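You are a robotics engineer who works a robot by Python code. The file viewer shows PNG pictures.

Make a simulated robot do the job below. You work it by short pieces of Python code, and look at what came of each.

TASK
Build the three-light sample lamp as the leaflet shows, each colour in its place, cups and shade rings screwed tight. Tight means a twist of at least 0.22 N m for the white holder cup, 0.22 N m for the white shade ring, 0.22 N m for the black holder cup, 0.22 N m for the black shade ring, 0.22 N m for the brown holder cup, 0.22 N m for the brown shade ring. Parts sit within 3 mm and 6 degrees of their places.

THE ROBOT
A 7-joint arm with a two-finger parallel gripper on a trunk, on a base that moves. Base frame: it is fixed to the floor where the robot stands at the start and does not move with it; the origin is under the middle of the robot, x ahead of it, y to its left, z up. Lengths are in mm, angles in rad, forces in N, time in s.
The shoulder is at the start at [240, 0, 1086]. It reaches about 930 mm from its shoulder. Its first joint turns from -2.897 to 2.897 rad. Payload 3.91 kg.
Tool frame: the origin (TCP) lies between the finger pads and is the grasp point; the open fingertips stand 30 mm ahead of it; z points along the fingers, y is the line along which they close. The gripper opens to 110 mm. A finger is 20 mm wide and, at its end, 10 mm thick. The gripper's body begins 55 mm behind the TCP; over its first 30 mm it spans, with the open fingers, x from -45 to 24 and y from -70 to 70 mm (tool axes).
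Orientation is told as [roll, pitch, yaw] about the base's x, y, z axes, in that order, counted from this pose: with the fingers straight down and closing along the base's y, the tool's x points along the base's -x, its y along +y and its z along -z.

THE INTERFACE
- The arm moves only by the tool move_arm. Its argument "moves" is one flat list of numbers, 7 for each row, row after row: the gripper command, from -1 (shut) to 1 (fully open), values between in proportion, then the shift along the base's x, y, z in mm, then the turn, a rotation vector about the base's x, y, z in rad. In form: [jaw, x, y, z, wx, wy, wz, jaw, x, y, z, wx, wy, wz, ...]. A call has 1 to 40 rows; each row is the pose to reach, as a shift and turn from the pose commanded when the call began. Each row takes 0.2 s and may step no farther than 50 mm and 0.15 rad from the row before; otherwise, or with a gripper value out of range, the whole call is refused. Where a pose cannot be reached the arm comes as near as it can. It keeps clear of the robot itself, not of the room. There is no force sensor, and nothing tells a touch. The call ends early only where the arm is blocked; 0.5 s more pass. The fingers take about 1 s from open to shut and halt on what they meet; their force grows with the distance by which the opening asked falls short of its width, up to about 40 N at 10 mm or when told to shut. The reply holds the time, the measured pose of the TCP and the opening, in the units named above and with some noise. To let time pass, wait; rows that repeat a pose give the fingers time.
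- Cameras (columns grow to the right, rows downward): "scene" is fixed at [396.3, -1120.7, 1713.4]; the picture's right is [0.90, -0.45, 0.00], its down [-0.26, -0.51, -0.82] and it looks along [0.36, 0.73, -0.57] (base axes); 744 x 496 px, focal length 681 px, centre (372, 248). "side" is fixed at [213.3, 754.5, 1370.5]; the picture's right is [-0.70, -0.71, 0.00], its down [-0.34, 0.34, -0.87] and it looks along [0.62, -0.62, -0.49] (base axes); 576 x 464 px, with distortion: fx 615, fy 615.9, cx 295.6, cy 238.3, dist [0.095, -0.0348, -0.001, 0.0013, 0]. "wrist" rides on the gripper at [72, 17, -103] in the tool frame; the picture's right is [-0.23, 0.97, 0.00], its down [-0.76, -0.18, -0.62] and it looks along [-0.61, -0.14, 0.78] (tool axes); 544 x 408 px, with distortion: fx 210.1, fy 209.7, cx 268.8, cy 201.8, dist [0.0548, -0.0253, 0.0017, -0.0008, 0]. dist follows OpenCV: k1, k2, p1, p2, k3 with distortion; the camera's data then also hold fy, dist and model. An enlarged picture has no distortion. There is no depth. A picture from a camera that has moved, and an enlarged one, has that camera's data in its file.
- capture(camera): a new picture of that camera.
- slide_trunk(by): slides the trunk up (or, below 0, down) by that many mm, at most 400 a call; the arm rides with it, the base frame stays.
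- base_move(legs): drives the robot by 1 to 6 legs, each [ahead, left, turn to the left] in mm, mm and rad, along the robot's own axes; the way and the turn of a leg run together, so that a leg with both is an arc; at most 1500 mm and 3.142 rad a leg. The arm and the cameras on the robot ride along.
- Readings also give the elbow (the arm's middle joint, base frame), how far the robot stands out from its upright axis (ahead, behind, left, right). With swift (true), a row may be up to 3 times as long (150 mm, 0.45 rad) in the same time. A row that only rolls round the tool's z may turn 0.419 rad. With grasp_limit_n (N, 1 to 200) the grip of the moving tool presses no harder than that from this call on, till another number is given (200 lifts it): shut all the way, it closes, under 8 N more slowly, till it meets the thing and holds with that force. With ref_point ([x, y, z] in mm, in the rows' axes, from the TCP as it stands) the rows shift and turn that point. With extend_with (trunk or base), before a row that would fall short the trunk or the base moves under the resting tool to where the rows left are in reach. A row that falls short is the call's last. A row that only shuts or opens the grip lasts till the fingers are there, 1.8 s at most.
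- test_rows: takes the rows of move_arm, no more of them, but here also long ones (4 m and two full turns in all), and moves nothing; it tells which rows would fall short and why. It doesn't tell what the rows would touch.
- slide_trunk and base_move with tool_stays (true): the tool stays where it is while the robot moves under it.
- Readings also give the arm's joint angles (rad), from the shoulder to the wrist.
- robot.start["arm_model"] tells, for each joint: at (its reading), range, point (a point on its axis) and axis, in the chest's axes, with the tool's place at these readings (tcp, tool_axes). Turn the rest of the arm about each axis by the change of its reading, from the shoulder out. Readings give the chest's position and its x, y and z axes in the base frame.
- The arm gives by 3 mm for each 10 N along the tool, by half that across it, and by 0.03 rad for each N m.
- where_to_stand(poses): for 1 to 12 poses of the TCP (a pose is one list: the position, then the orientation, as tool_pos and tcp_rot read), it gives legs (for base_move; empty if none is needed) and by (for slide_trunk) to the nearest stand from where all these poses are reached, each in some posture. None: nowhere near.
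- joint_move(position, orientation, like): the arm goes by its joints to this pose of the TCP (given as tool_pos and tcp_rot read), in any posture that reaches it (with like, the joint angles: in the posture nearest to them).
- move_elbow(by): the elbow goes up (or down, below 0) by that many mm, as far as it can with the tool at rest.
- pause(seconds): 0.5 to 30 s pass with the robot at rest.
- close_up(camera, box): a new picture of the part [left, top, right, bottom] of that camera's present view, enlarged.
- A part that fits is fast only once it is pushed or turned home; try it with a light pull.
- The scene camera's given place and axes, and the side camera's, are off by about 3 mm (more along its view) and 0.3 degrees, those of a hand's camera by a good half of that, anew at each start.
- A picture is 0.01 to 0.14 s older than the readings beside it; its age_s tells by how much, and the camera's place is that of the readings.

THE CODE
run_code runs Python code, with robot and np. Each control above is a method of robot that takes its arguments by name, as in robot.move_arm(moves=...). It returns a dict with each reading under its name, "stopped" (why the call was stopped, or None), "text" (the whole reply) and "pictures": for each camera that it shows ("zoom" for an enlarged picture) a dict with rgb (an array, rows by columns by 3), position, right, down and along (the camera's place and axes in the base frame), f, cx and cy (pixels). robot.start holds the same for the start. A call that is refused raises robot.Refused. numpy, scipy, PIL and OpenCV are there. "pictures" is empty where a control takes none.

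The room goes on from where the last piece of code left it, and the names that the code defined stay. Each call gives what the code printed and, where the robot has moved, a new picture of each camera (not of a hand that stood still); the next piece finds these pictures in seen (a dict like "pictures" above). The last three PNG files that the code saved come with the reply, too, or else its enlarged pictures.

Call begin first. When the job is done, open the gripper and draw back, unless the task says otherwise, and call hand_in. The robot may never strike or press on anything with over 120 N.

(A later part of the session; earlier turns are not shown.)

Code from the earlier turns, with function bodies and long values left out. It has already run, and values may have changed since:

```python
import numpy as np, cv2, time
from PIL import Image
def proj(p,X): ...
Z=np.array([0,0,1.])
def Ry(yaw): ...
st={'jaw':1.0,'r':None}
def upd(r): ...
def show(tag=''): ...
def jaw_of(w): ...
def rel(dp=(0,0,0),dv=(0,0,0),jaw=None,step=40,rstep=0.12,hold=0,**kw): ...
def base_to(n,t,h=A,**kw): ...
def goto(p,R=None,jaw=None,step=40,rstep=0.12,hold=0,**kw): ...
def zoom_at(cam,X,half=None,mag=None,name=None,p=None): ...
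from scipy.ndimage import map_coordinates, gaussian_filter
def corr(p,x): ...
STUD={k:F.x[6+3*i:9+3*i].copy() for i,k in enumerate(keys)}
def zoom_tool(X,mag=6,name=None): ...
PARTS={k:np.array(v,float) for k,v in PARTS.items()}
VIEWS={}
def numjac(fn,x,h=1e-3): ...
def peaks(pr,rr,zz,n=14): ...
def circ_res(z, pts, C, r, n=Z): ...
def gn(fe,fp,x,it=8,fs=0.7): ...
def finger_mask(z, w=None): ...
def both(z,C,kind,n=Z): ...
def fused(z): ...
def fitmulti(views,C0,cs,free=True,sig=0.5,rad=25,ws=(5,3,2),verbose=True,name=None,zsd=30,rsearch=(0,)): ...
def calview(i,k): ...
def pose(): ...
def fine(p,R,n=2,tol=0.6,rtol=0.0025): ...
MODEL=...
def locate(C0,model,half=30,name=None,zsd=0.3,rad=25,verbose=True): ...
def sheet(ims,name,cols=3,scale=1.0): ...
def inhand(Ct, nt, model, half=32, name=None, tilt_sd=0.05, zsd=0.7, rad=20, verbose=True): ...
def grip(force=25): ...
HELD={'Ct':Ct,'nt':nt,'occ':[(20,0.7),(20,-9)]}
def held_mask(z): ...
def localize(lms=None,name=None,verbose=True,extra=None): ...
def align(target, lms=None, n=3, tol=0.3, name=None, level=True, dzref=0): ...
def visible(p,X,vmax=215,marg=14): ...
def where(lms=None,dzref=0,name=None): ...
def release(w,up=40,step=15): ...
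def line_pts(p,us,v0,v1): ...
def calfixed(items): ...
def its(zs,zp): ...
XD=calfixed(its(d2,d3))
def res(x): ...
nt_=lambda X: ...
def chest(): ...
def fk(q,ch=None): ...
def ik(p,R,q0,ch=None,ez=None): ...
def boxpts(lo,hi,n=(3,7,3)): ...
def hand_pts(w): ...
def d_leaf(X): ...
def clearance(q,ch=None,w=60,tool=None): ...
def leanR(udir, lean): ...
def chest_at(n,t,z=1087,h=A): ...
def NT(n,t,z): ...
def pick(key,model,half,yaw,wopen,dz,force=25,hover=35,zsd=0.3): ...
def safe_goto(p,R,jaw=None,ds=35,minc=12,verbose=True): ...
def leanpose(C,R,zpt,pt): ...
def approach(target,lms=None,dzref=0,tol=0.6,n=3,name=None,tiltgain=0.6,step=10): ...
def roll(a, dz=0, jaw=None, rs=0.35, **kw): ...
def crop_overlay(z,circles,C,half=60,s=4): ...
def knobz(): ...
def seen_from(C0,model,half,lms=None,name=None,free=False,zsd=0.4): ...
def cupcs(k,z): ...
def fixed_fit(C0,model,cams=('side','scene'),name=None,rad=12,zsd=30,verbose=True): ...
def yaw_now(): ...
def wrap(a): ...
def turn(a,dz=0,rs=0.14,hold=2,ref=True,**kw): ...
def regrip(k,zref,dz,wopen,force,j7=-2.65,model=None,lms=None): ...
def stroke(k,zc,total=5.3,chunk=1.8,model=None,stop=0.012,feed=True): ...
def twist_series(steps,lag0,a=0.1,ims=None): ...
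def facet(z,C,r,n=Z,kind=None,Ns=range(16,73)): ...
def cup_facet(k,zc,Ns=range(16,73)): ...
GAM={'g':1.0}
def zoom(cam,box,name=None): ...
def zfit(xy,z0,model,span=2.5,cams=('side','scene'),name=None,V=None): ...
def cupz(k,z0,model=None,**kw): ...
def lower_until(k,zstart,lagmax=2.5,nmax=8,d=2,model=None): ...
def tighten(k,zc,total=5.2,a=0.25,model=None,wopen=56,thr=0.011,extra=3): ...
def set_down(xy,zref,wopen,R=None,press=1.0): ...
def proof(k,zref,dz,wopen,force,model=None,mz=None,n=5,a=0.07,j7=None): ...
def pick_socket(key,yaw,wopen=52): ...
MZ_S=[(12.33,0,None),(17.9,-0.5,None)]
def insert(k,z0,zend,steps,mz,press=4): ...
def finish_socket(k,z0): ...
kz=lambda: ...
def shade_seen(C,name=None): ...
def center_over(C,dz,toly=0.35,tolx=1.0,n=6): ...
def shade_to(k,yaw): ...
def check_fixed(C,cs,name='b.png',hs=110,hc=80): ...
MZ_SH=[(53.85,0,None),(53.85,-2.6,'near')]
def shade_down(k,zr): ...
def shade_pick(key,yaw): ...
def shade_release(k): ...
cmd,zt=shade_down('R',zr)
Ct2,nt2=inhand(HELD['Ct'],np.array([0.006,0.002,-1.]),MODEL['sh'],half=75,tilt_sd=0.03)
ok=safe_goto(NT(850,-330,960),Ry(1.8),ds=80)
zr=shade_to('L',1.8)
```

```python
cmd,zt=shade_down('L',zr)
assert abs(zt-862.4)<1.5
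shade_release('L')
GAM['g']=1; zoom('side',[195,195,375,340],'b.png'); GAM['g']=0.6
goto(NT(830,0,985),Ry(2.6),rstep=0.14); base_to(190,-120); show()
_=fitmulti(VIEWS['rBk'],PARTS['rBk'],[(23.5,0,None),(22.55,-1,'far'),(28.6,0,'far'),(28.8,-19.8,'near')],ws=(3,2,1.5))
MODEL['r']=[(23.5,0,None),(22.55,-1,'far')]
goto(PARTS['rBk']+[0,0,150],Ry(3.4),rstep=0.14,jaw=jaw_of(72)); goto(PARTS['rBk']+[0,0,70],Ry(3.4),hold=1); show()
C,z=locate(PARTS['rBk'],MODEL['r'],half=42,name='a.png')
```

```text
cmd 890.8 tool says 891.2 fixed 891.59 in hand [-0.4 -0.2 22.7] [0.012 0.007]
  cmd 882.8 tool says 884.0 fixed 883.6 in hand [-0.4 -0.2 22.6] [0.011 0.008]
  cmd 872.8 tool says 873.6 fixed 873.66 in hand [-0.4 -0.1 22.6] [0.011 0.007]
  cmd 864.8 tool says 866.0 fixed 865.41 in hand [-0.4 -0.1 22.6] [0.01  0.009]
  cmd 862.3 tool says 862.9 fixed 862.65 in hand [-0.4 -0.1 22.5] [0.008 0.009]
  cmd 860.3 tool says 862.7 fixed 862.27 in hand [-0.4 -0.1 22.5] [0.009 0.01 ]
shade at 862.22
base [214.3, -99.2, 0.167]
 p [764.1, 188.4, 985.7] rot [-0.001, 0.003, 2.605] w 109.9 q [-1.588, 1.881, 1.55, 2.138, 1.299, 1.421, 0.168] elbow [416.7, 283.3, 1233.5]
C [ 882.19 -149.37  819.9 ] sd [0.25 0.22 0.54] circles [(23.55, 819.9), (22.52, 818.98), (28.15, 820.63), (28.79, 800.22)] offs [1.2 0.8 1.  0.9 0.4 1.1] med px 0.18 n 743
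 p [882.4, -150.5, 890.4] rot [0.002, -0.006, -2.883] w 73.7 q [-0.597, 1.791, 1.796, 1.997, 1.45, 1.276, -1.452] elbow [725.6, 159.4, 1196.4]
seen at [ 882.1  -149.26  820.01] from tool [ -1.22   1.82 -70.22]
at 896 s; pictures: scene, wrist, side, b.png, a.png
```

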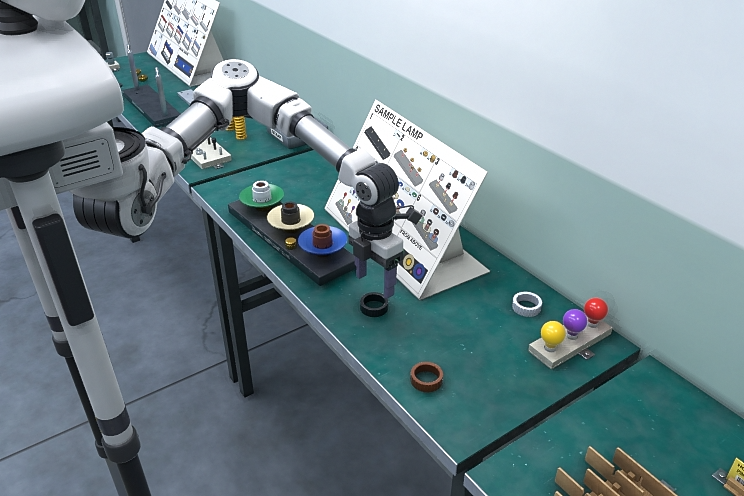

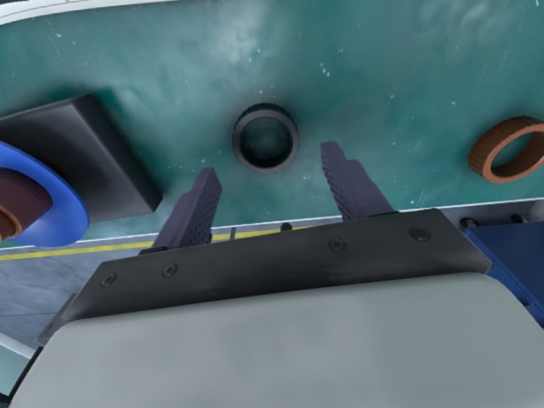

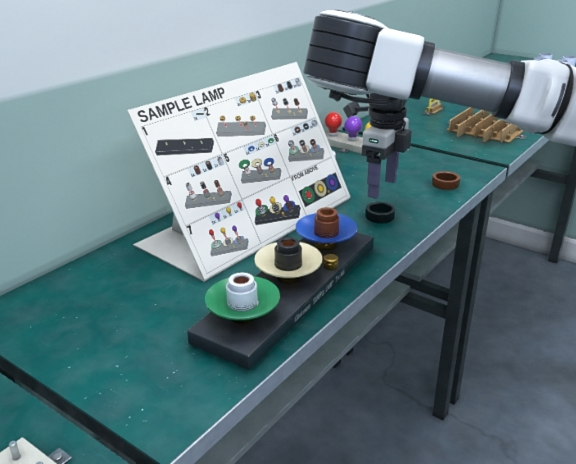

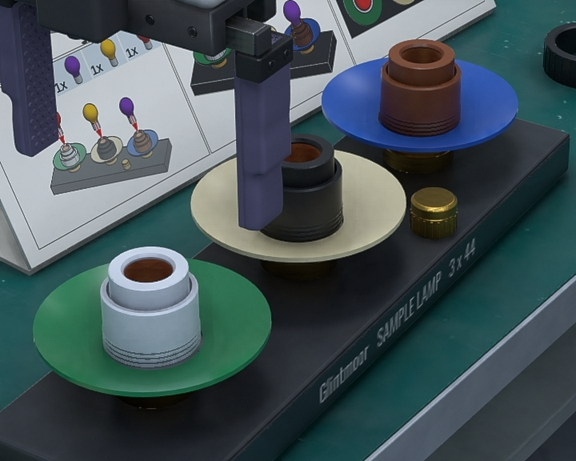

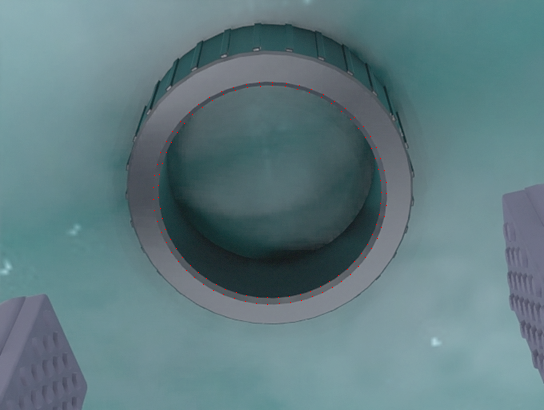

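```python
MODEL['r2']=MODEL['r']+[(22.52,-19,'far')]
OCC_R=[(29,0,22.5),(29,-7,22.5),(29,-14,22.5),(29,-20,22.5)]
def ring_pick(key,yaw):
    PARTS[key][2]=819.9
    Ct,nt=pick(key,MODEL['r'],42,yaw,72,21.0,force=25,hover=30); print(Ct,nt)
    rel([0,0,110],step=25)
    Ct2,nt2=inhand(Ct,nt,MODEL['r2'],half=42,name='c.png',tilt_sd=0.01,zsd=0.4)
    HELD.update(Ct=Ct2,nt=nt2,occ=OCC_R)
def ring_to(k,yaw):
    goto(np.r_[STUD[k][:2],965],Ry(yaw),step=35,rstep=0.13); show()
    e=approach(np.r_[STUD[k][:2],896],dzref=-20,tol=1.5,n=1)
    e=approach(np.r_[STUD[k][:2],883.8],dzref=-20,tol=0.5,name='a.png',step=4)
    C=np.r_[STUD[k][:2],883.8-e[2]]
    check_fixed(C+[0,0,5],[(C+[0,0,20],23.5),(C+[0,0,0.3],28.8),(np.r_[C[:2],870],22)],hs=135,hc=100)
    return C[2]+20
ring_pick('rBk',3.4)
zr=ring_to('M',3.38)
```

```text
seen at [ 882.55 -148.6   819.43] from tool [  0.45   0.56 -50.29]
seen at [ 882.42 -149.08  819.38] from tool [ -1.17  -1.23 -22.06]
seen at [ 882.5  -149.37  819.56] from tool [ -0.03  -0.3  -22.02]
grip width 57.0
[-0.1409  0.1436 22.0197] [ 0.0018  0.0063 -1.    ]
in hand [-0.83 -0.26 22.56] axis [-0.0096  0.0017 -1.    ] sd [0.131 0.073 0.21  0.003 0.004] med px 0.39 168
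 p [820.8, 164.6, 962.1] rot [-0.001, 0.001, -2.895] w 57.0 q [-1.398, 1.845, 1.627, 2.033, 1.347, 1.4, -0.693] elbow [482.9, 286.9, 1221.1]
loc ['sL', 'sM', 'sR'] corr [1.11 0.03 0.61] sd [0.07 0.11 0.05] med px 0.26 | err [  0.61   2.35 -24.38] tilt [-0.0045  0.0102]
loc ['sL', 'sM', 'sR'] corr [ 0.8  -0.27  0.  ] sd [0.06 0.07 0.04] med px 0.3 | err [-0.11 -0.78 -1.02] tilt [-0.0028  0.0105]
loc ['sL', 'sM', 'sR'] corr [ 0.8  -0.27  0.  ] sd [0.06 0.07 0.04] med px 0.31 | err [ -0.11  -0.78 -13.22] tilt [-0.0028  0.0106]
loc ['sL', 'sM', 'sR'] corr [ 1.57 -0.07  0.54] sd [0.05 0.06 0.04] med px 0.41 | err [ 0.58  0.45 -0.69] tilt [-0.0026  0.0014]
loc ['sL', 'sM', 'sR'] corr [ 1.2  -0.32  0.91] sd [0.05 0.06 0.04] med px 0.27 | err [ 0.06 -0.37 -0.55] tilt [-0.0027  0.0021]
at 910 s; pictures: scene, wrist, side, c.png, a.png, b.png
```

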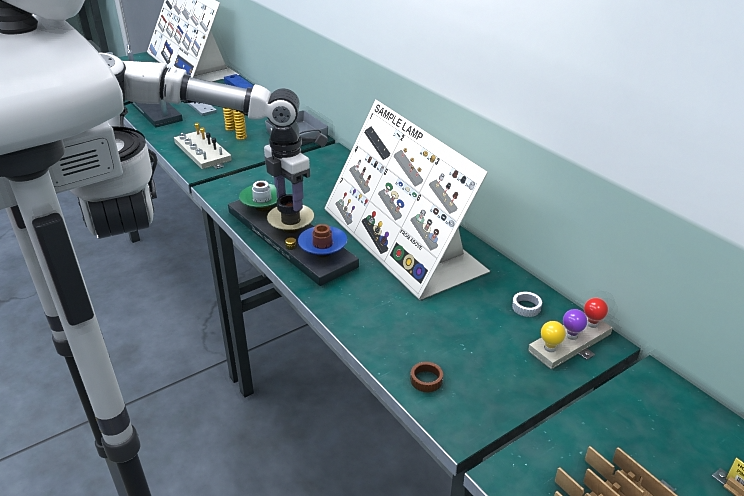

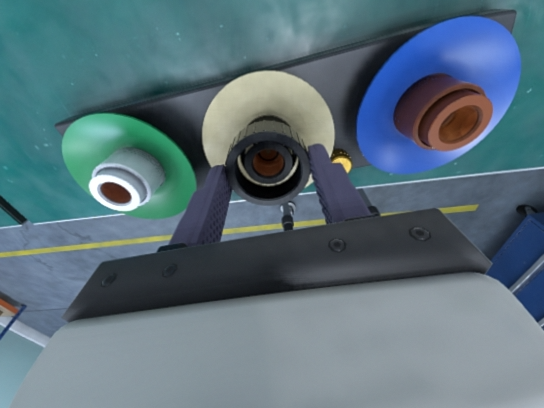

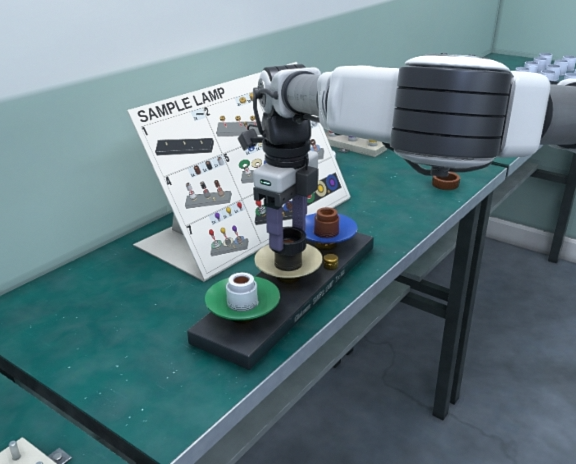

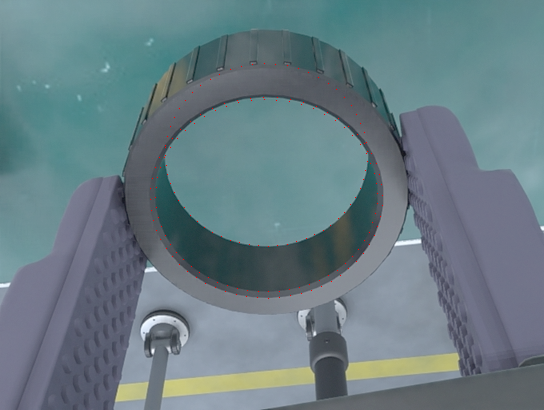

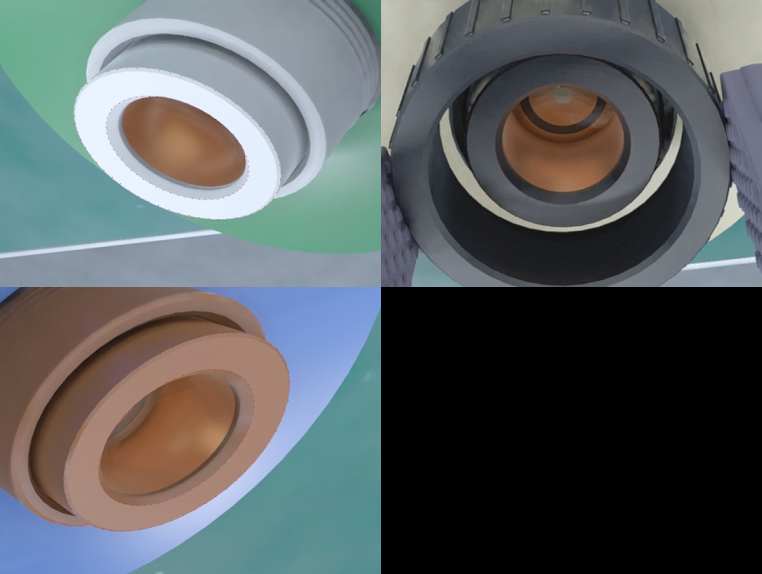

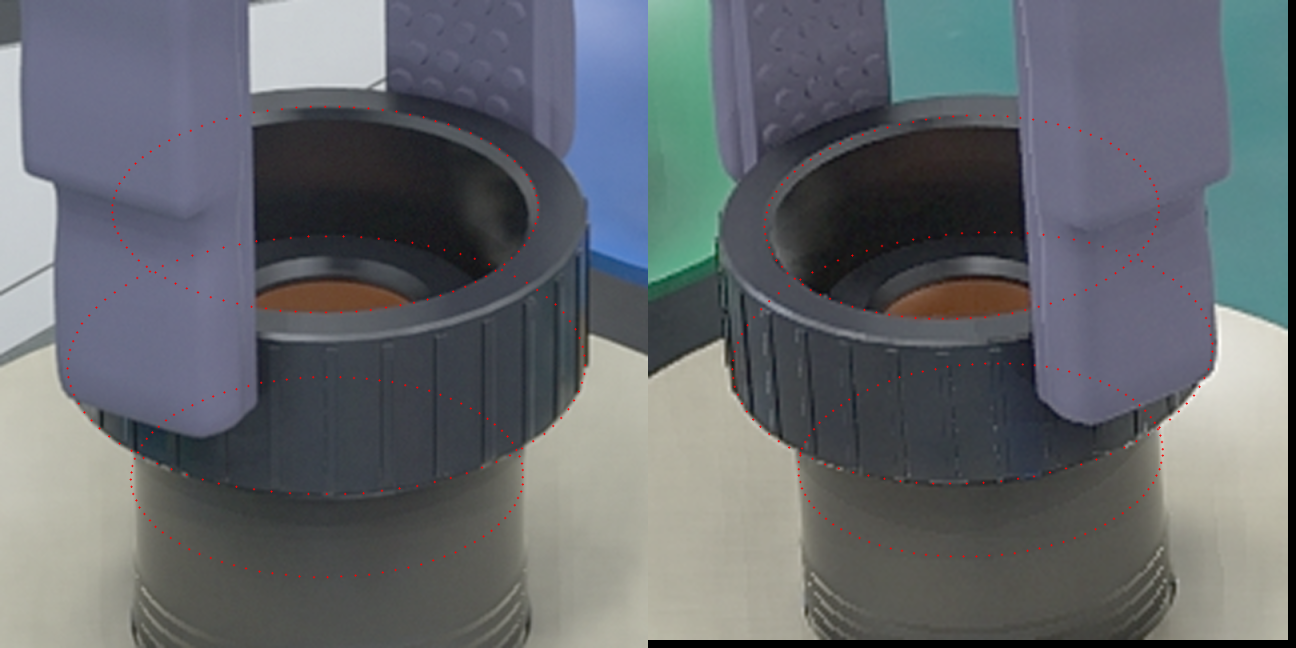

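```python
MZ_R=[(23.5,0,None),(28.8,-19.7,'near'),(22.55,-1,'far')]
def ring_down(k,zr,steps=(6,8,7,2,2,2,2,2,2,2,2),lagmax=2.3):
    cmd=zr
    for d in steps:
        rel([0,0,-d],step=1.5,hold=2); cmd-=d; tp,tR=localize(verbose=False); P=tp+tR@HELD['Ct']; zf=zfit(STUD[k][:2],P[2],MZ_R)
        print('  cmd',round(cmd,1),'hand says',np.round(P-np.r_[STUD[k][:2],0],2),'fixed',round(zf,2),'lag',round(P[2]-cmd,1))
        if P[2]-cmd>lagmax: break
    return zf,P[2]-cmd
zc_,zl=ring_down('M',zr)
assert zc_<884
zc_,lag=stroke('M',zc_,total=3.3,chunk=1.1,model=MZ_R,feed=False)
_=cupz('M',zc_,MZ_R,name='a.png')
```

```text
cmd 898.3 hand says [ -0.18   0.04 898.2 ] fixed 898.3 lag -0.1
  cmd 890.3 hand says [ -0.1    0.15 890.36] fixed 890.38 lag 0.0
  cmd 883.3 hand says [ -0.07   0.11 883.47] fixed 883.33 lag 0.1
  cmd 881.3 hand says [ -0.08   0.11 881.01] fixed 880.95 lag -0.3
  cmd 879.3 hand says [ -0.26  -0.06 879.15] fixed 878.73 lag -0.2
  cmd 877.3 hand says [ -0.27  -0.07 879.13] fixed 878.67 lag 1.8
  cmd 875.3 hand says [ -0.28  -0.08 879.11] fixed 878.69 lag 3.8
  turned 1.1 lag -0.0007 part [  0.     0.   878.26] w 57.0 j7 0.384
  turned 2.2 lag -0.0019 part [  0.     0.   877.87] w 57.0 j7 1.477
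  turned 3.3 lag 0.0009 part [  0.     0.   877.36] w 57.0 j7 2.58
at 924 s; pictures: scene, wrist, side, a.png
```

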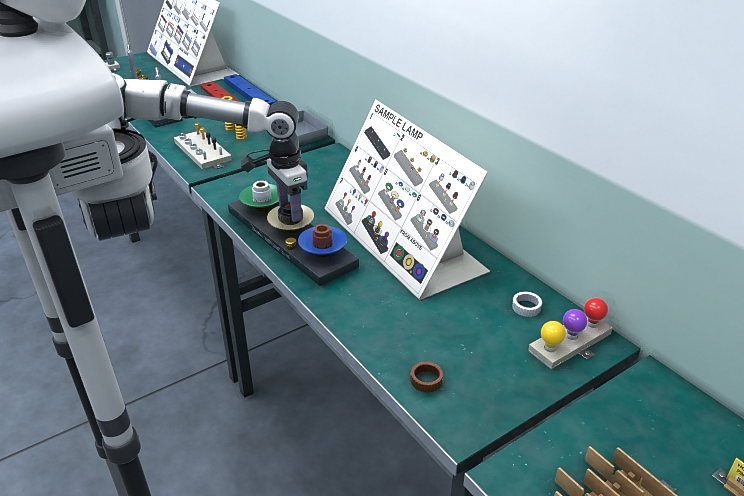

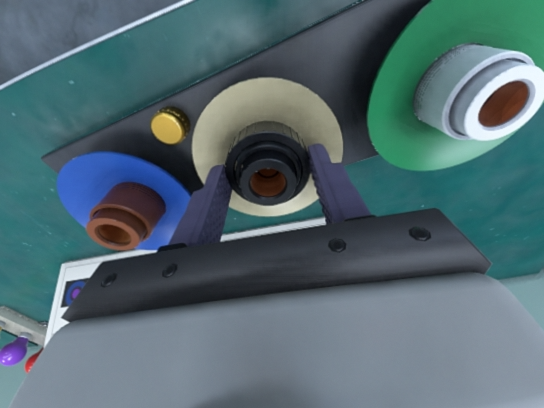

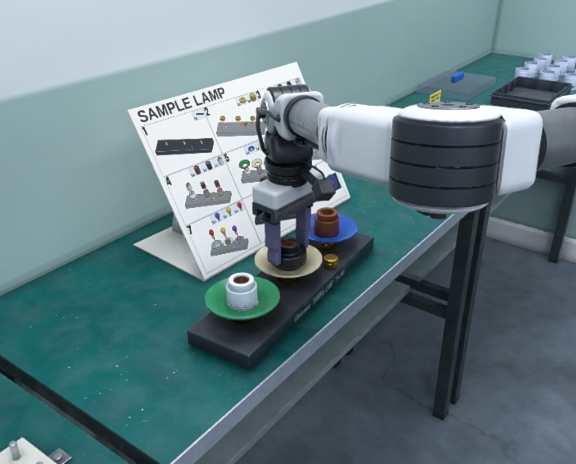

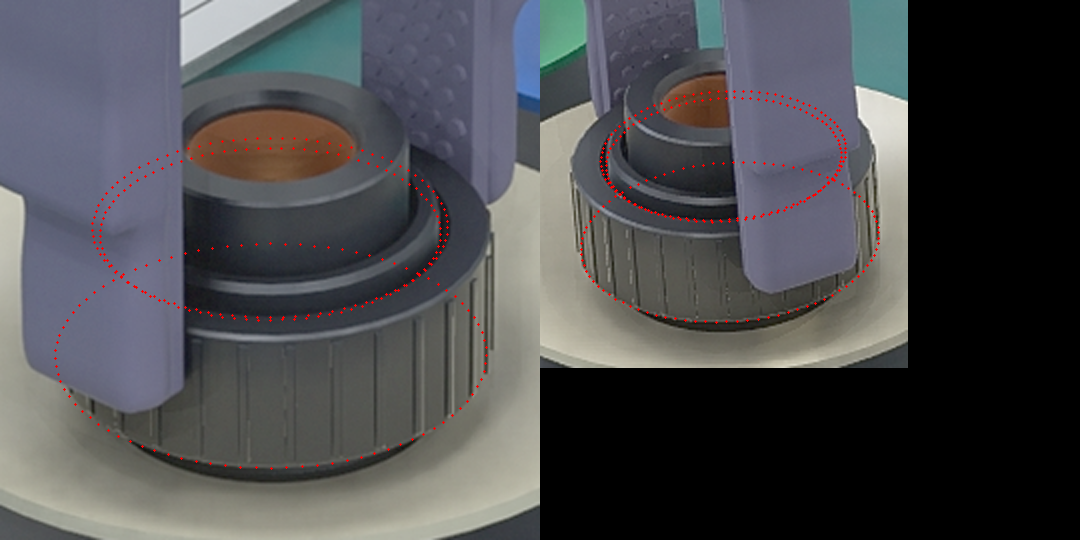

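```python
PITCH=2.5
def regrip_ring(k,zref,force,j7=-2.65,wopen=68):
    rel(jaw=jaw_of(wopen)); upd(robot.pause(seconds=0.5)); HELD.clear()
    a=st['q'][6]-j7
    if abs(a)>0.05: roll(a,hold=1)
    C=np.r_[STUD[k][:2],zref]
    for i in range(4):
        tp,tR=localize(verbose=False); e=C+[0,0,21.5]-tp; dv=np.cross(-tR[:,2],Z)
        assert np.linalg.norm(e)<8
        if (np.linalg.norm(e[:2])<0.6 and abs(e[2])<1.2 and np.linalg.norm(dv)<0.009) or i==3: break
        rel(e*0.75,dv*0.6 if np.linalg.norm(dv)>0.006 else dv*0,hold=1)
    HELD.update(Ct=tR.T@(C-tp),nt=tR.T@Z,occ=OCC_R); HELD['Ct'][1]=0
    rel(jaw=-1,grasp_limit_n=force); upd(robot.pause(seconds=0.5))
    print('regrip err',np.round(e,2),'tilt',np.round(dv[:2],4),'w',st['w'],'j7',st['q'][6])
rel([0,0,zl-1.3],hold=1)
for s in range(2):
    regrip_ring('M',zc_+0.2,11); zc_,lag=stroke('M',zc_,chunk=1.77,model=MZ_R,stop=0.011)
    if lag>0.011: break
_=cupz('M',zc_,MZ_R,name='a.png')
```

```text
regrip err [-0.09  0.43  0.39] tilt [0.0006 0.0026] w 57.1 j7 -2.625
  turned 1.77 lag 0.0013 part [  0.     0.   876.72] w 57.1 j7 -0.867
  turned 3.54 lag 0.0006 part [  0.     0.   876.13] w 57.1 j7 0.899
  turned 5.3 lag -0.0006 part [  0.     0.   875.38] w 57.1 j7 2.66
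regrip err [-0.23  0.01  0.17] tilt [ 0.0052 -0.0003] w 57.2 j7 -2.628
  turned 1.77 lag 0.0036 part [  0.     0.   874.67] w 57.2 j7 -0.878
  turned 3.54 lag 0.0023 part [  0.     0.   873.99] w 57.2 j7 0.887
  turned 5.3 lag 0.0015 part [  0.    0.  873.2] w 57.2 j7 2.653
at 959 s; pictures: scene, wrist, side, a.png
```

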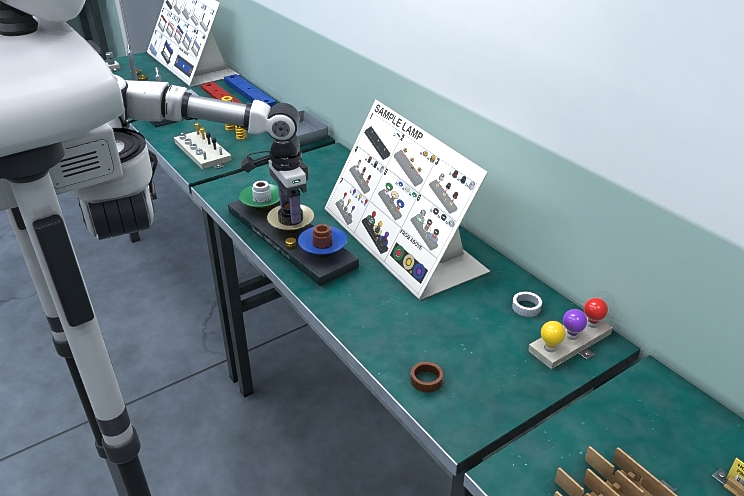

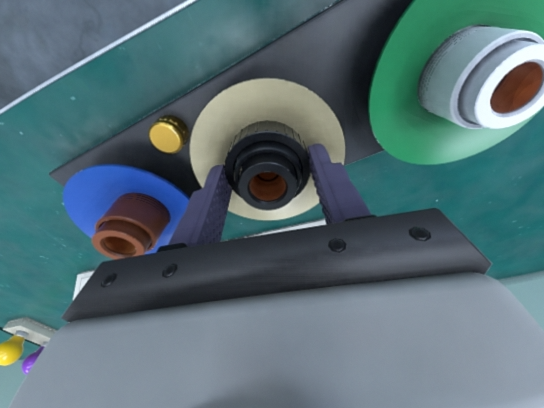

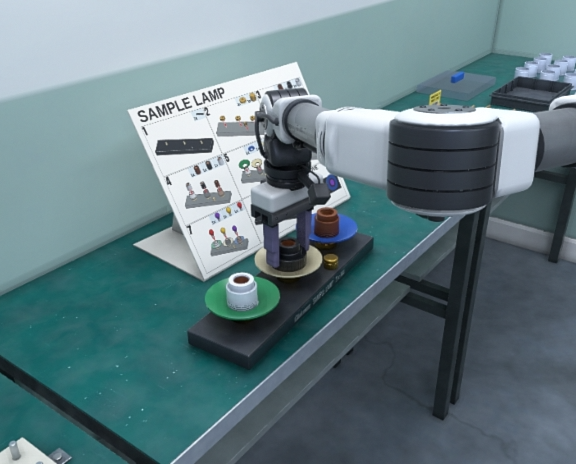

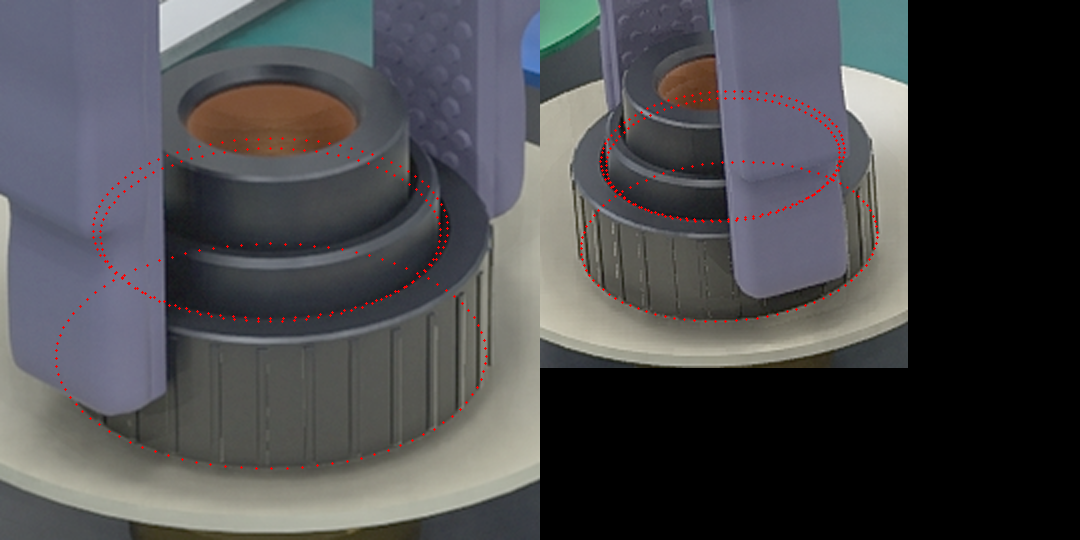

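```python
def ribs():
    z=zoom_tool(HELD['Ct']+[20,0,8],mag=5); g=z['rgb'].astype(np.float32).mean(2); th=np.arange(-0.5,0.95,0.004)
    X=np.array([[HELD['Ct'][0]+29*np.cos(t),HELD['Ct'][1]+29*np.sin(t),HELD['Ct'][2]+d] for d in np.arange(4,16,1.) for t in th])
    P=proj(z,X); v=map_coordinates(g,[P[:,1],P[:,0]],order=1).reshape(-1,len(th)).mean(0); v=v-gaussian_filter(v,8); return v/(v.std()+1e-6)
def ribshift(a,b,m=22):
    c=[np.mean(a[m:-m]*b[m+s:len(b)-m+s]) for s in range(-m,m+1)]; j=int(np.argmax(c)); return round((j-m)*0.004,3),round(float(c[j]),2)
def tighten_ring(k,zc,coarse=2.0,a=0.25,thr=0.013,extra=5):
    y0=yaw_now(); tot=0; lags=[]; hit=0
    if coarse: turn(-coarse,dz=-PITCH*coarse/2/np.pi); tot=coarse; lags.append(round(float(wrap(yaw_now()-(y0-tot))),4))
    rb=ribs(); sl=[]
    while st['q'][6]<2.7:
        aa=a if not hit else 0.05
        turn(-aa,dz=0 if hit else -PITCH*aa/2/np.pi,hold=3); tot+=aa; lag=wrap(yaw_now()-(y0-tot)); lags.append(round(float(lag),4))
        r2=ribs(); sl.append(ribshift(rb,r2)[0]); rb=r2
        if lag>thr or hit: hit+=1
        if hit>extra: break
    zc=cupz(k,zc-PITCH*tot/2/np.pi*0.8,MZ_R)[2]; print('turned',round(tot,2),'lags',lags,'\n slip',sl,'z',round(zc,2))
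    ya=yaw_now(); qa7=st['q'][6]; rel(jaw=jaw_of(68)); upd(robot.pause(seconds=0.6)); print('spring back',round(wrap(ya-yaw_now()),4),round(st['q'][6]-qa7,4),'z',round(cupz(k,zc,MZ_R)[2],2),'shade',round(zfit(STUD[k][:2],862.4,MZ_SH),2))
    return zc,hit>extra
regrip_ring('M',zc_+0.2,17); zc_,done=tighten_ring('M',zc_); print(done)
GAM['g']=1; zoom('side',[240,205,340,290],'a.png'); GAM['g']=0.6
```

```text
regrip err [0.03 0.03 0.45] tilt [0.0019 0.0004] w 56.3 j7 -2.637
turned 5.5 lags [0.0007, -0.0003, 0.0013, 0.0034, 0.0014, 0.0012, -0.0, -0.0025, 0.0019, -0.0012, 0.0041, 0.0013, 0.0091, 0.0109, 0.0149] 
 slip [0.0, 0.0, 0.0, 0.0, 0.0, 0.0, 0.0, 0.0, 0.0, 0.0, 0.0, 0.0, 0.0, -0.052] z 871.23
spring back 0.0117 0.012 z 871.21 shade 862.34
False
at 987 s; pictures: scene, wrist, side, a.png
```

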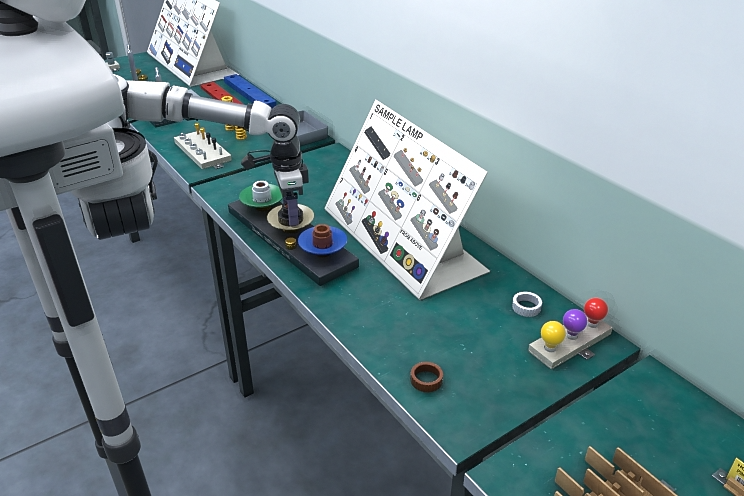

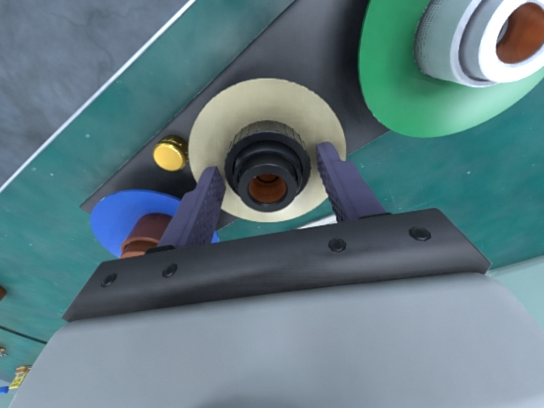

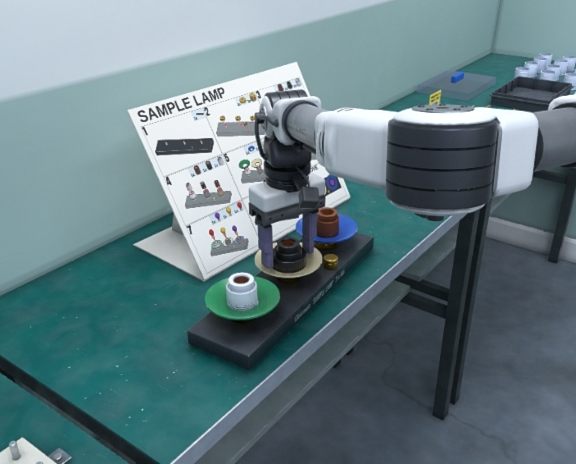

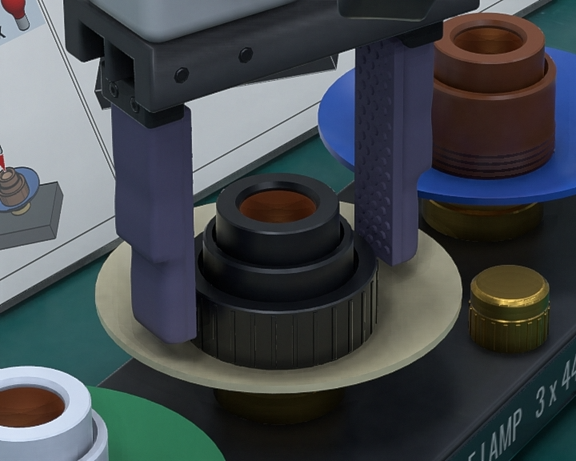

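```python
def proof_ring(k,zc,force=20,n=7,a=0.05,j7=-0.7):
    regrip_ring(k,zc+0.2,force,j7=j7)
    y0=yaw_now(); tot=0; lags=[]; rb=ribs(); sl=[]
    for i in range(n):
        turn(-a,hold=3); tot+=a; lags.append(round(float(wrap(yaw_now()-(y0-tot))),4)); r2=ribs(); sl.append(ribshift(rb,r2)[0]); rb=r2
    ya=yaw_now(); qa7=st['q'][6]; rel(jaw=jaw_of(68)); upd(robot.pause(seconds=0.6)); HELD.clear()
    zc=cupz(k,zc,MZ_R)[2]
    print(k,'lags',lags,'slip',sl,'spring back',round(wrap(ya-yaw_now()),4),round(st['q'][6]-qa7,4),'z',round(zc,2),'socket',round(zfit(STUD[k][:2],891,MZ_S),2)); return zc
zc_=proof_ring('M',zc_)
rel([0,0,70],step=15)
GAM['g']=1; zoom('side',[195,195,375,340],'a.png'); GAM['g']=0.6
```

```text
regrip err [ 0.19 -0.1  -0.28] tilt [-0.0045 -0.0007] w 56.9 j7 -0.7
M lags [0.0132, 0.0071, 0.0109, 0.0058, 0.0043, 0.0075, 0.0111] slip [-0.032, -0.044, -0.036, -0.056, -0.044, -0.044, -0.02] spring back 0.0109 0.01 z 871.17 socket 891.02
at 1002 s; pictures: scene, wrist, side, a.png
```

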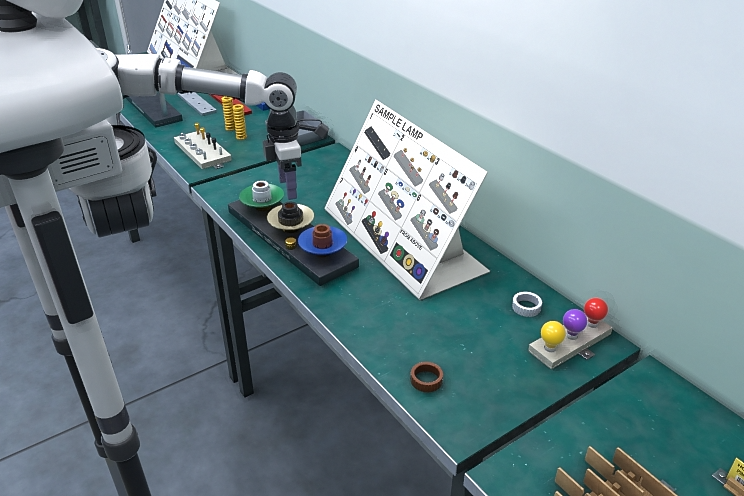

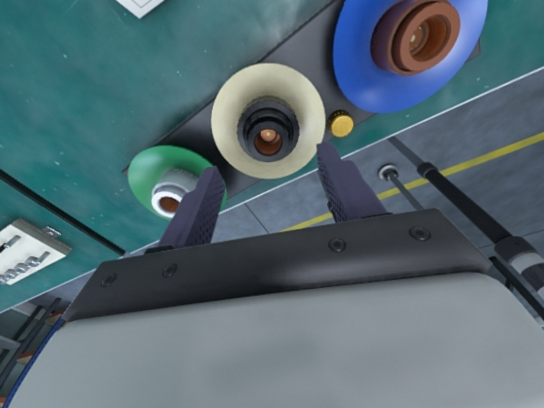

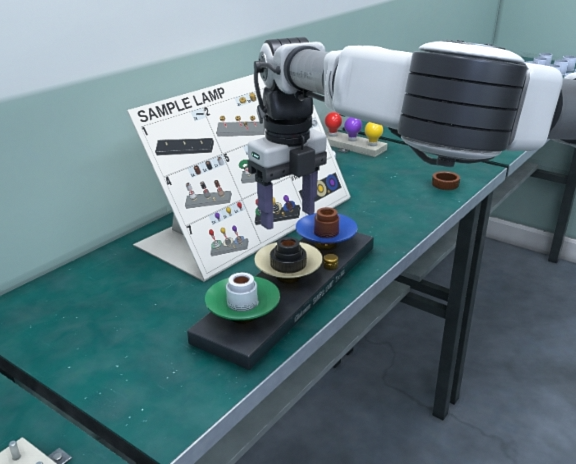

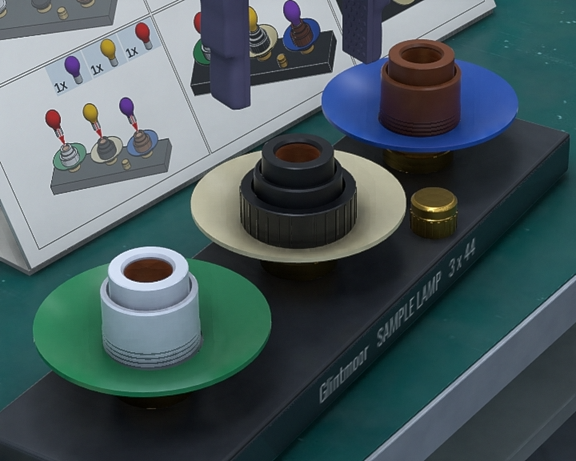

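```python
tp,tR=localize(verbose=False); rel(np.r_[STUD['M'][:2],zc_+21.7]-tp,step=12,hold=1)
zc_=proof_ring('M',zc_,force=32,n=7,j7=st['q'][6])
rel([0,0,75],step=15)
GAM['g']=1; zoom('side',[195,195,375,340],'a.png'); GAM['g']=0.6
```

```text
regrip err [ 0.81 -0.81  0.18] tilt [-0.0007  0.0033] w 55.0 j7 -0.349
M lags [0.0186, 0.0192, 0.0192, 0.0197, 0.022, 0.0182, 0.0203] slip [0.0, 0.0, 0.0, 0.0, 0.0, 0.0, 0.0] spring back 0.019 0.022 z 871.19 socket 891.06
at 1017 s; pictures: scene, wrist, side, a.png
```

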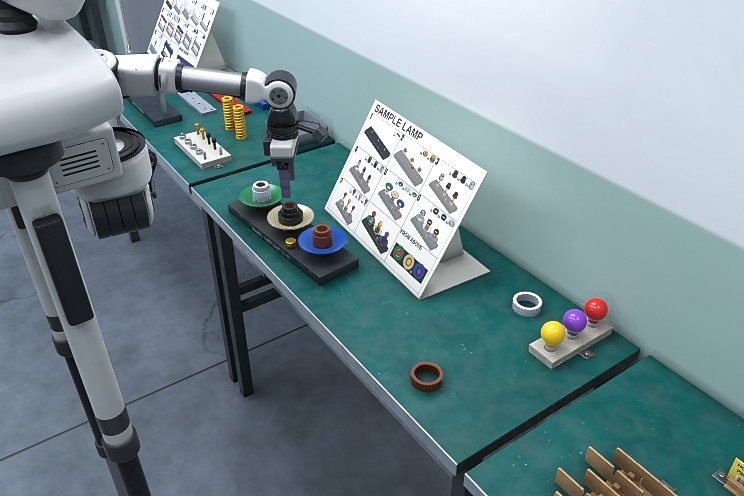

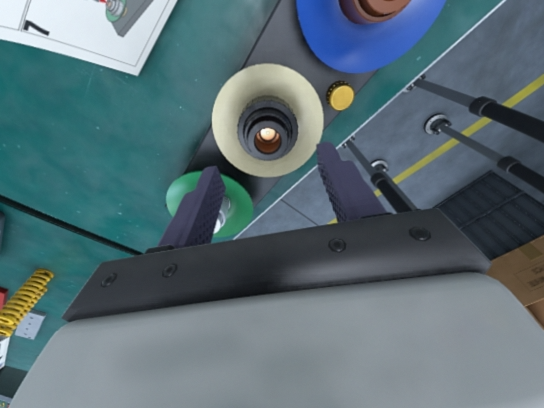

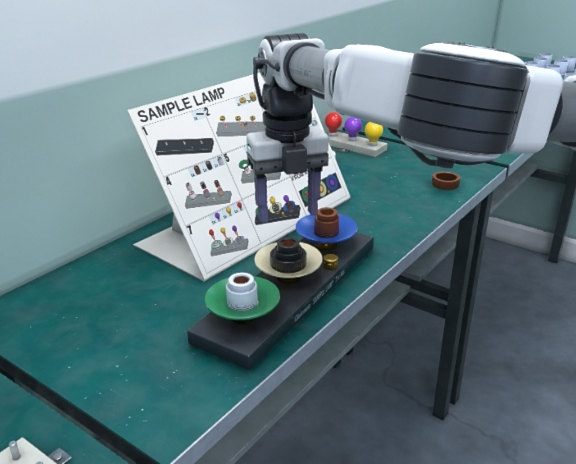

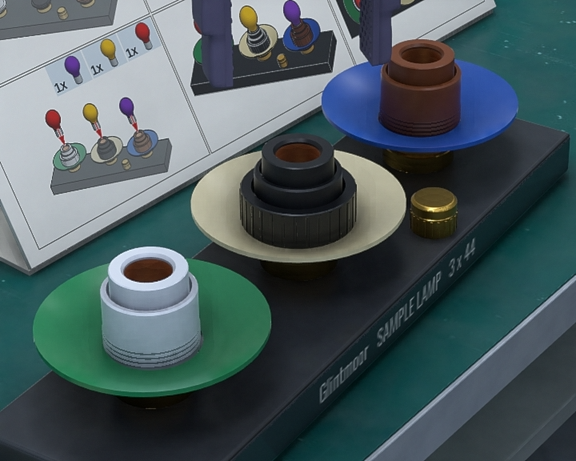

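```python
tp,tR=localize(verbose=False); rel(np.r_[STUD['M'][:2],zc_+21.7]-tp,step=12,hold=1)
zc_=proof_ring('M',zc_,force=15,n=4,j7=st['q'][6])
rel([0,0,75],step=15)
print('sockets',[round(zfit(STUD[k][:2],891,MZ_S),2) for k in 'LMR'],'shades',[round(zfit(STUD[k][:2],862.4,MZ_SH),2) for k in 'LMR'])
GAM['g']=1; zoom('side',[195,195,375,340],'a.png'); GAM['g']=0.6
```

```text
regrip err [ 0.11 -0.36  0.33] tilt [0.0017 0.0031] w 55.5 j7 0.002
M lags [0.0114, 0.0145, 0.0103, 0.0143] slip [-0.024, -0.024, -0.044, -0.028] spring back 0.0123 0.013 z 871.21 socket 891.06
sockets [891.02, 891.06, 890.98] shades [862.22, 862.3, 862.46]
at 1029 s; pictures: scene, wrist, side, a.png
```

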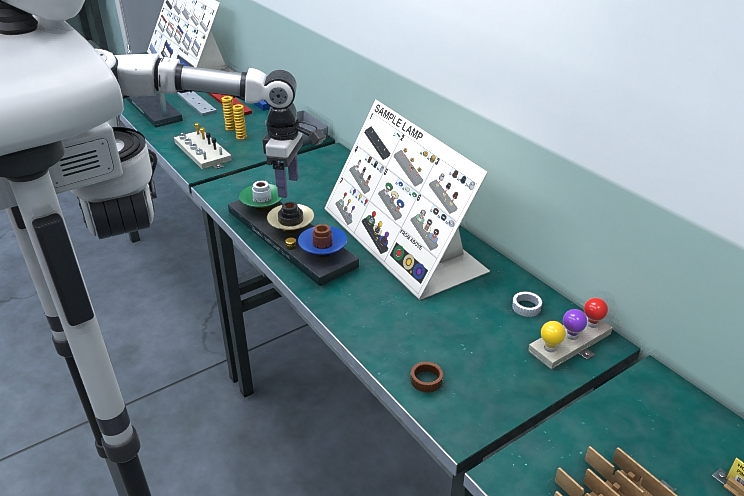

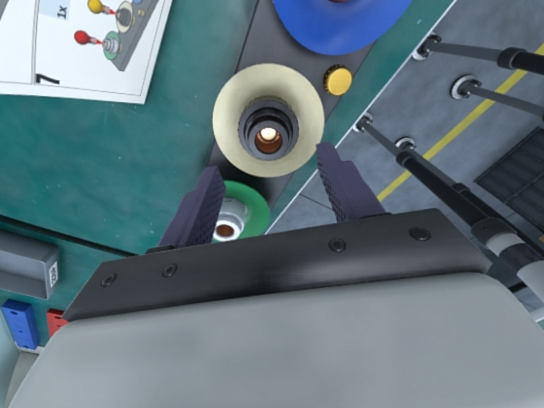

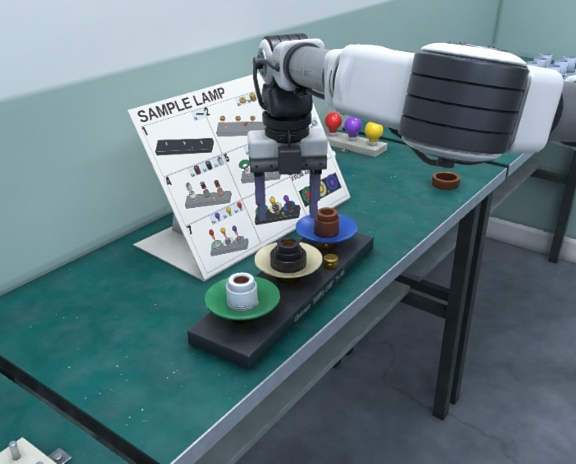

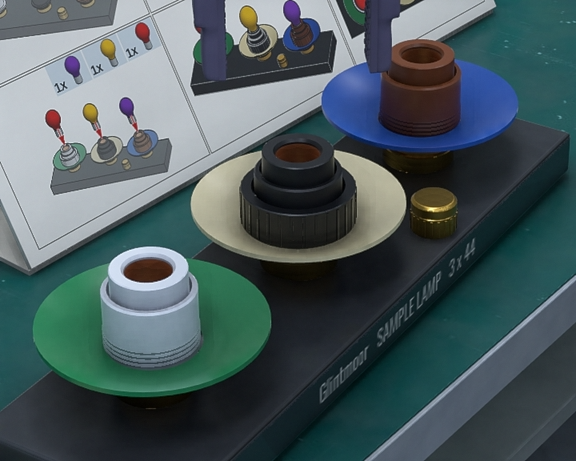

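```python
import glob
GAM['g']=1; zref_=corr(zoom('side',[195,195,375,340]),XD); GAM['g']=0.6
fs=sorted(glob.glob('*_zoom.png'),key=lambda s:int(s.split('_')[0]))[-420:]
same=[]
for f_ in fs:
    im=np.array(Image.open(f_).convert('RGB'))
    if im.shape==zref_['rgb'].shape and np.abs(im[300:450].astype(int)-zref_['rgb'][300:450]).mean()<6: same.append((f_,im))
print([s[0] for s in same])
def band(z,k,zt,im=None):
    g=(z['rgb'] if im is None else im).astype(np.float32).mean(2); d=z['position']-STUD[k]; t0=np.arctan2(d[1],d[0]); th=t0+np.arange(-1.1,1.1,0.004)
    X=np.array([[STUD[k][0]+29*np.cos(t),STUD[k][1]+29*np.sin(t),zt-h] for h in np.arange(4,15,0.5) for t in th]); P=proj(z,X)
    B=map_coordinates(g,[P[:,1],P[:,0]],order=1).reshape(-1,len(th)); v=B.mean(0); v=v-gaussian_filter(v,10); return v/v.std(),B
def bshift(a,b,m=40):
    c=np.array([np.mean(a[m:-m]*b[m+s:len(b)-m+s]) for s in range(-m,m+1)]); j=int(np.argmax(c)); return round((j-m)*0.004,3),round(float(c[j]),2)
Bs=[band(zref_,'M',871.2,im) for f_,im in same[-4:]]
print([bshift(Bs[i][0],Bs[i+1][0]) for i in range(len(Bs)-1)])
v=Bs[-1][0]; ac=[np.mean(v[:-s]*v[s:]) for s in range(20,120)]; print('rib spacing',(20+int(np.argmax(ac)))*0.004)
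Image.fromarray(cv2.resize(np.clip(np.vstack([np.vstack([b[1],np.full((2,b[1].shape[1]),255)]) for b in Bs])*3,0,255).astype(np.uint8),None,fx=2,fy=3)).save('a.png')
```

```text
[]
[]
Traceback (most recent call last):
  File "code106", line 18, in <module>
    v=Bs[-1][0]; ac=[np.mean(v[:-s]*v[s:]) for s in range(20,120)]; print('rib spacing',(20+int(np.argmax(ac)))*0.004)
      ~~^^^^
IndexError: list index out of range
at 1029 s; pictures: 2728_zoom.png
```

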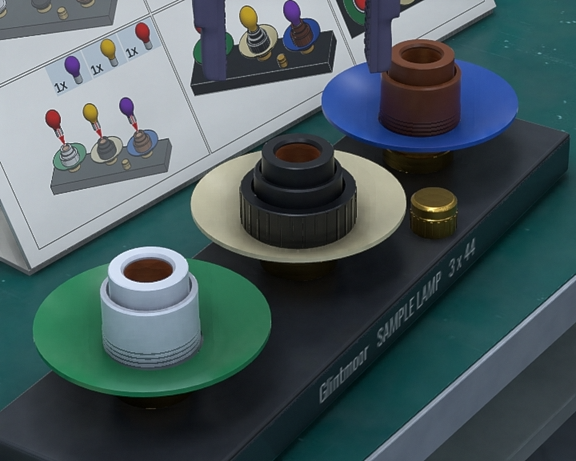

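```python
def ribview(k,zt):
    g=GAM['g']; GAM['g']=0.6; z=corr(zoom_at('side',np.r_[STUD[k][:2],zt-10],mag=6),XD); GAM['g']=g; return band(z,k,zt)
def bands_png(Bs,name):
    Image.fromarray(cv2.resize(np.vstack([np.vstack([np.clip(128+(b[1]-gaussian_filter(b[1],(0,25)))*6,0,255),np.full((2,b[1].shape[1]),255)]) for b in Bs]).astype(np.uint8),None,fx=2,fy=3)).save(name)
def checked_proof(k,zc,force,n,j7=None):
    b0=ribview(k,zc)
    tp,tR=localize(verbose=False); e=np.r_[STUD[k][:2],zc+21.7]-tp; assert np.linalg.norm(e[:2])<5; rel(e,step=12,hold=1)
    zc=proof_ring(k,zc,force=force,n=n,j7=st['q'][6] if j7 is None else j7)
    rel([0,0,75],step=15); b1=ribview(k,zc); print('ring turned in the room by',bshift(b0[0],b1[0])); bands_png([b0,b1],'a.png'); return zc
zc_=checked_proof('M',zc_,15,3)
```

```text
regrip err [-0.06 -0.28 -0.32] tilt [0.0036 0.0051] w 56.8 j7 0.204
M lags [0.015, 0.016, 0.0188] slip [-0.028, -0.036, -0.036] spring back 0.0104 0.01 z 871.19 socket 891.06
ring turned in the room by (-0.032, 0.85)
at 1040 s; pictures: scene, wrist, side, a.png
```

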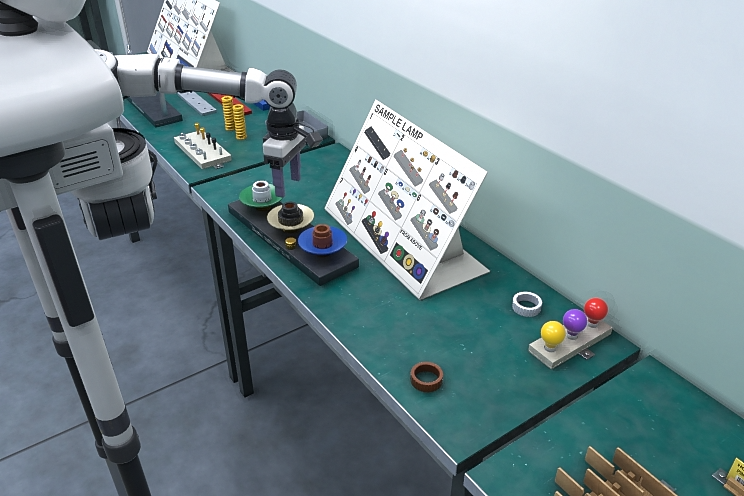

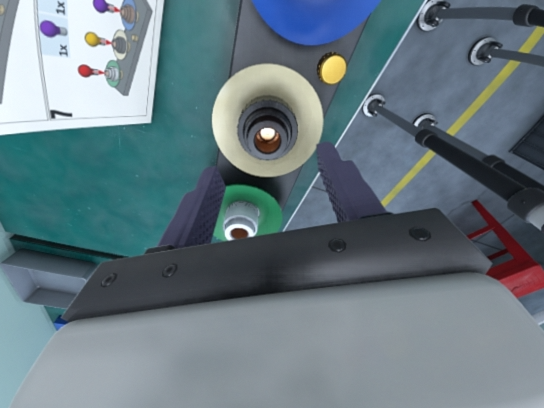

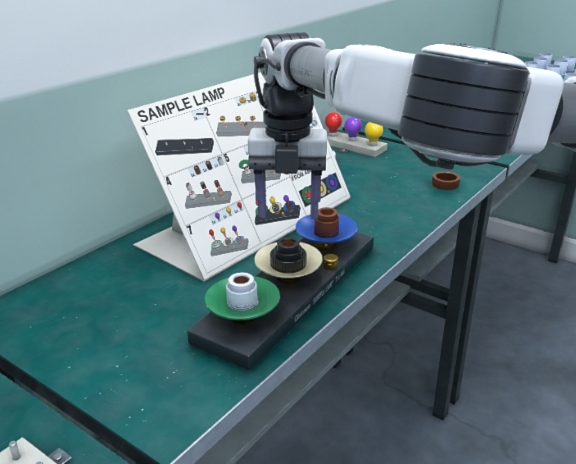

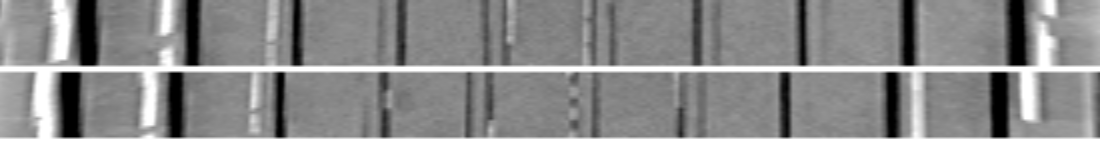

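```python
PARTS['rBr'],_,_=fitmulti(VIEWS['rBr'],np.r_[PARTS['rBr'][:2],819.9],MODEL['r'],free=False,zsd=0.3)
goto(NT(820,-300,975),Ry(3.0),rstep=0.14,jaw=jaw_of(72)); goto(PARTS['rBr']+[0,0,90],Ry(3.3)); show()
ring_pick('rBr',3.3)
goto(NT(840,-250,965),Ry(3.38)); upd(robot.move_elbow(by=40))
zr=ring_to('R',3.38)
```

```text
C [ 876.85 -374.87  819.75] sd [0.31 0.3  0.25] circles [(23.5, 819.75), (22.54, 818.74)] offs [1.3 0.9 1.2] med px 0.2 n 176
 p [878.1, -375.6, 909.1] rot [0.002, -0.001, -2.989] w 72.5 q [-0.009, 1.798, 1.808, 1.67, 1.361, 1.316, -1.597] elbow [799.9, -37.0, 1198.2]
seen at [ 877.4  -374.49  819.6 ] from tool [  0.64   1.26 -50.89]
seen at [ 877.6  -375.01  819.48] from tool [ -0.2    0.65 -21.85]
grip width 55.1
[-0.0197 -0.7482 21.8498] [-0.0035  0.0034 -1.    ]
in hand [-0.59 -0.22 22.32] axis [-0.0071  0.004  -1.    ] sd [0.129 0.072 0.21  0.003 0.004] med px 0.39 167
 p [852.1, 45.8, 964.6] rot [0.001, -0.001, -2.9] w 55.1 q [-1.143, 1.871, 1.627, 2.091, 1.333, 1.375, -0.995] elbow [569.3, 266.6, 1231.3]
loc ['sL', 'sM', 'sR'] corr [ 0.21  0.75 -0.5 ] sd [0.16 0.11 0.2 ] med px 0.36 | err [ -0.23  -1.55 -25.48] tilt [-0.0033  0.0048]
loc ['sM', 'sR'] corr [ 1.35 -0.33 -0.08] sd [0.11 0.07 0.13] med px 0.36 | err [-0.43  1.66 -0.84] tilt [-0.0065  0.0034]
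loc ['sM', 'sR'] corr [ 1.36 -0.34 -0.07] sd [0.11 0.07 0.13] med px 0.36 | err [ -0.43   1.67 -13.04] tilt [-0.0065  0.0034]
loc ['sM', 'sR'] corr [ 1.59 -0.51  0.14] sd [0.08 0.06 0.12] med px 0.28 | err [-0.19 -0.22 -0.5 ] tilt [0.0016 0.0001]
at 1057 s; pictures: scene, wrist, side, c.png, a.png, b.png
```

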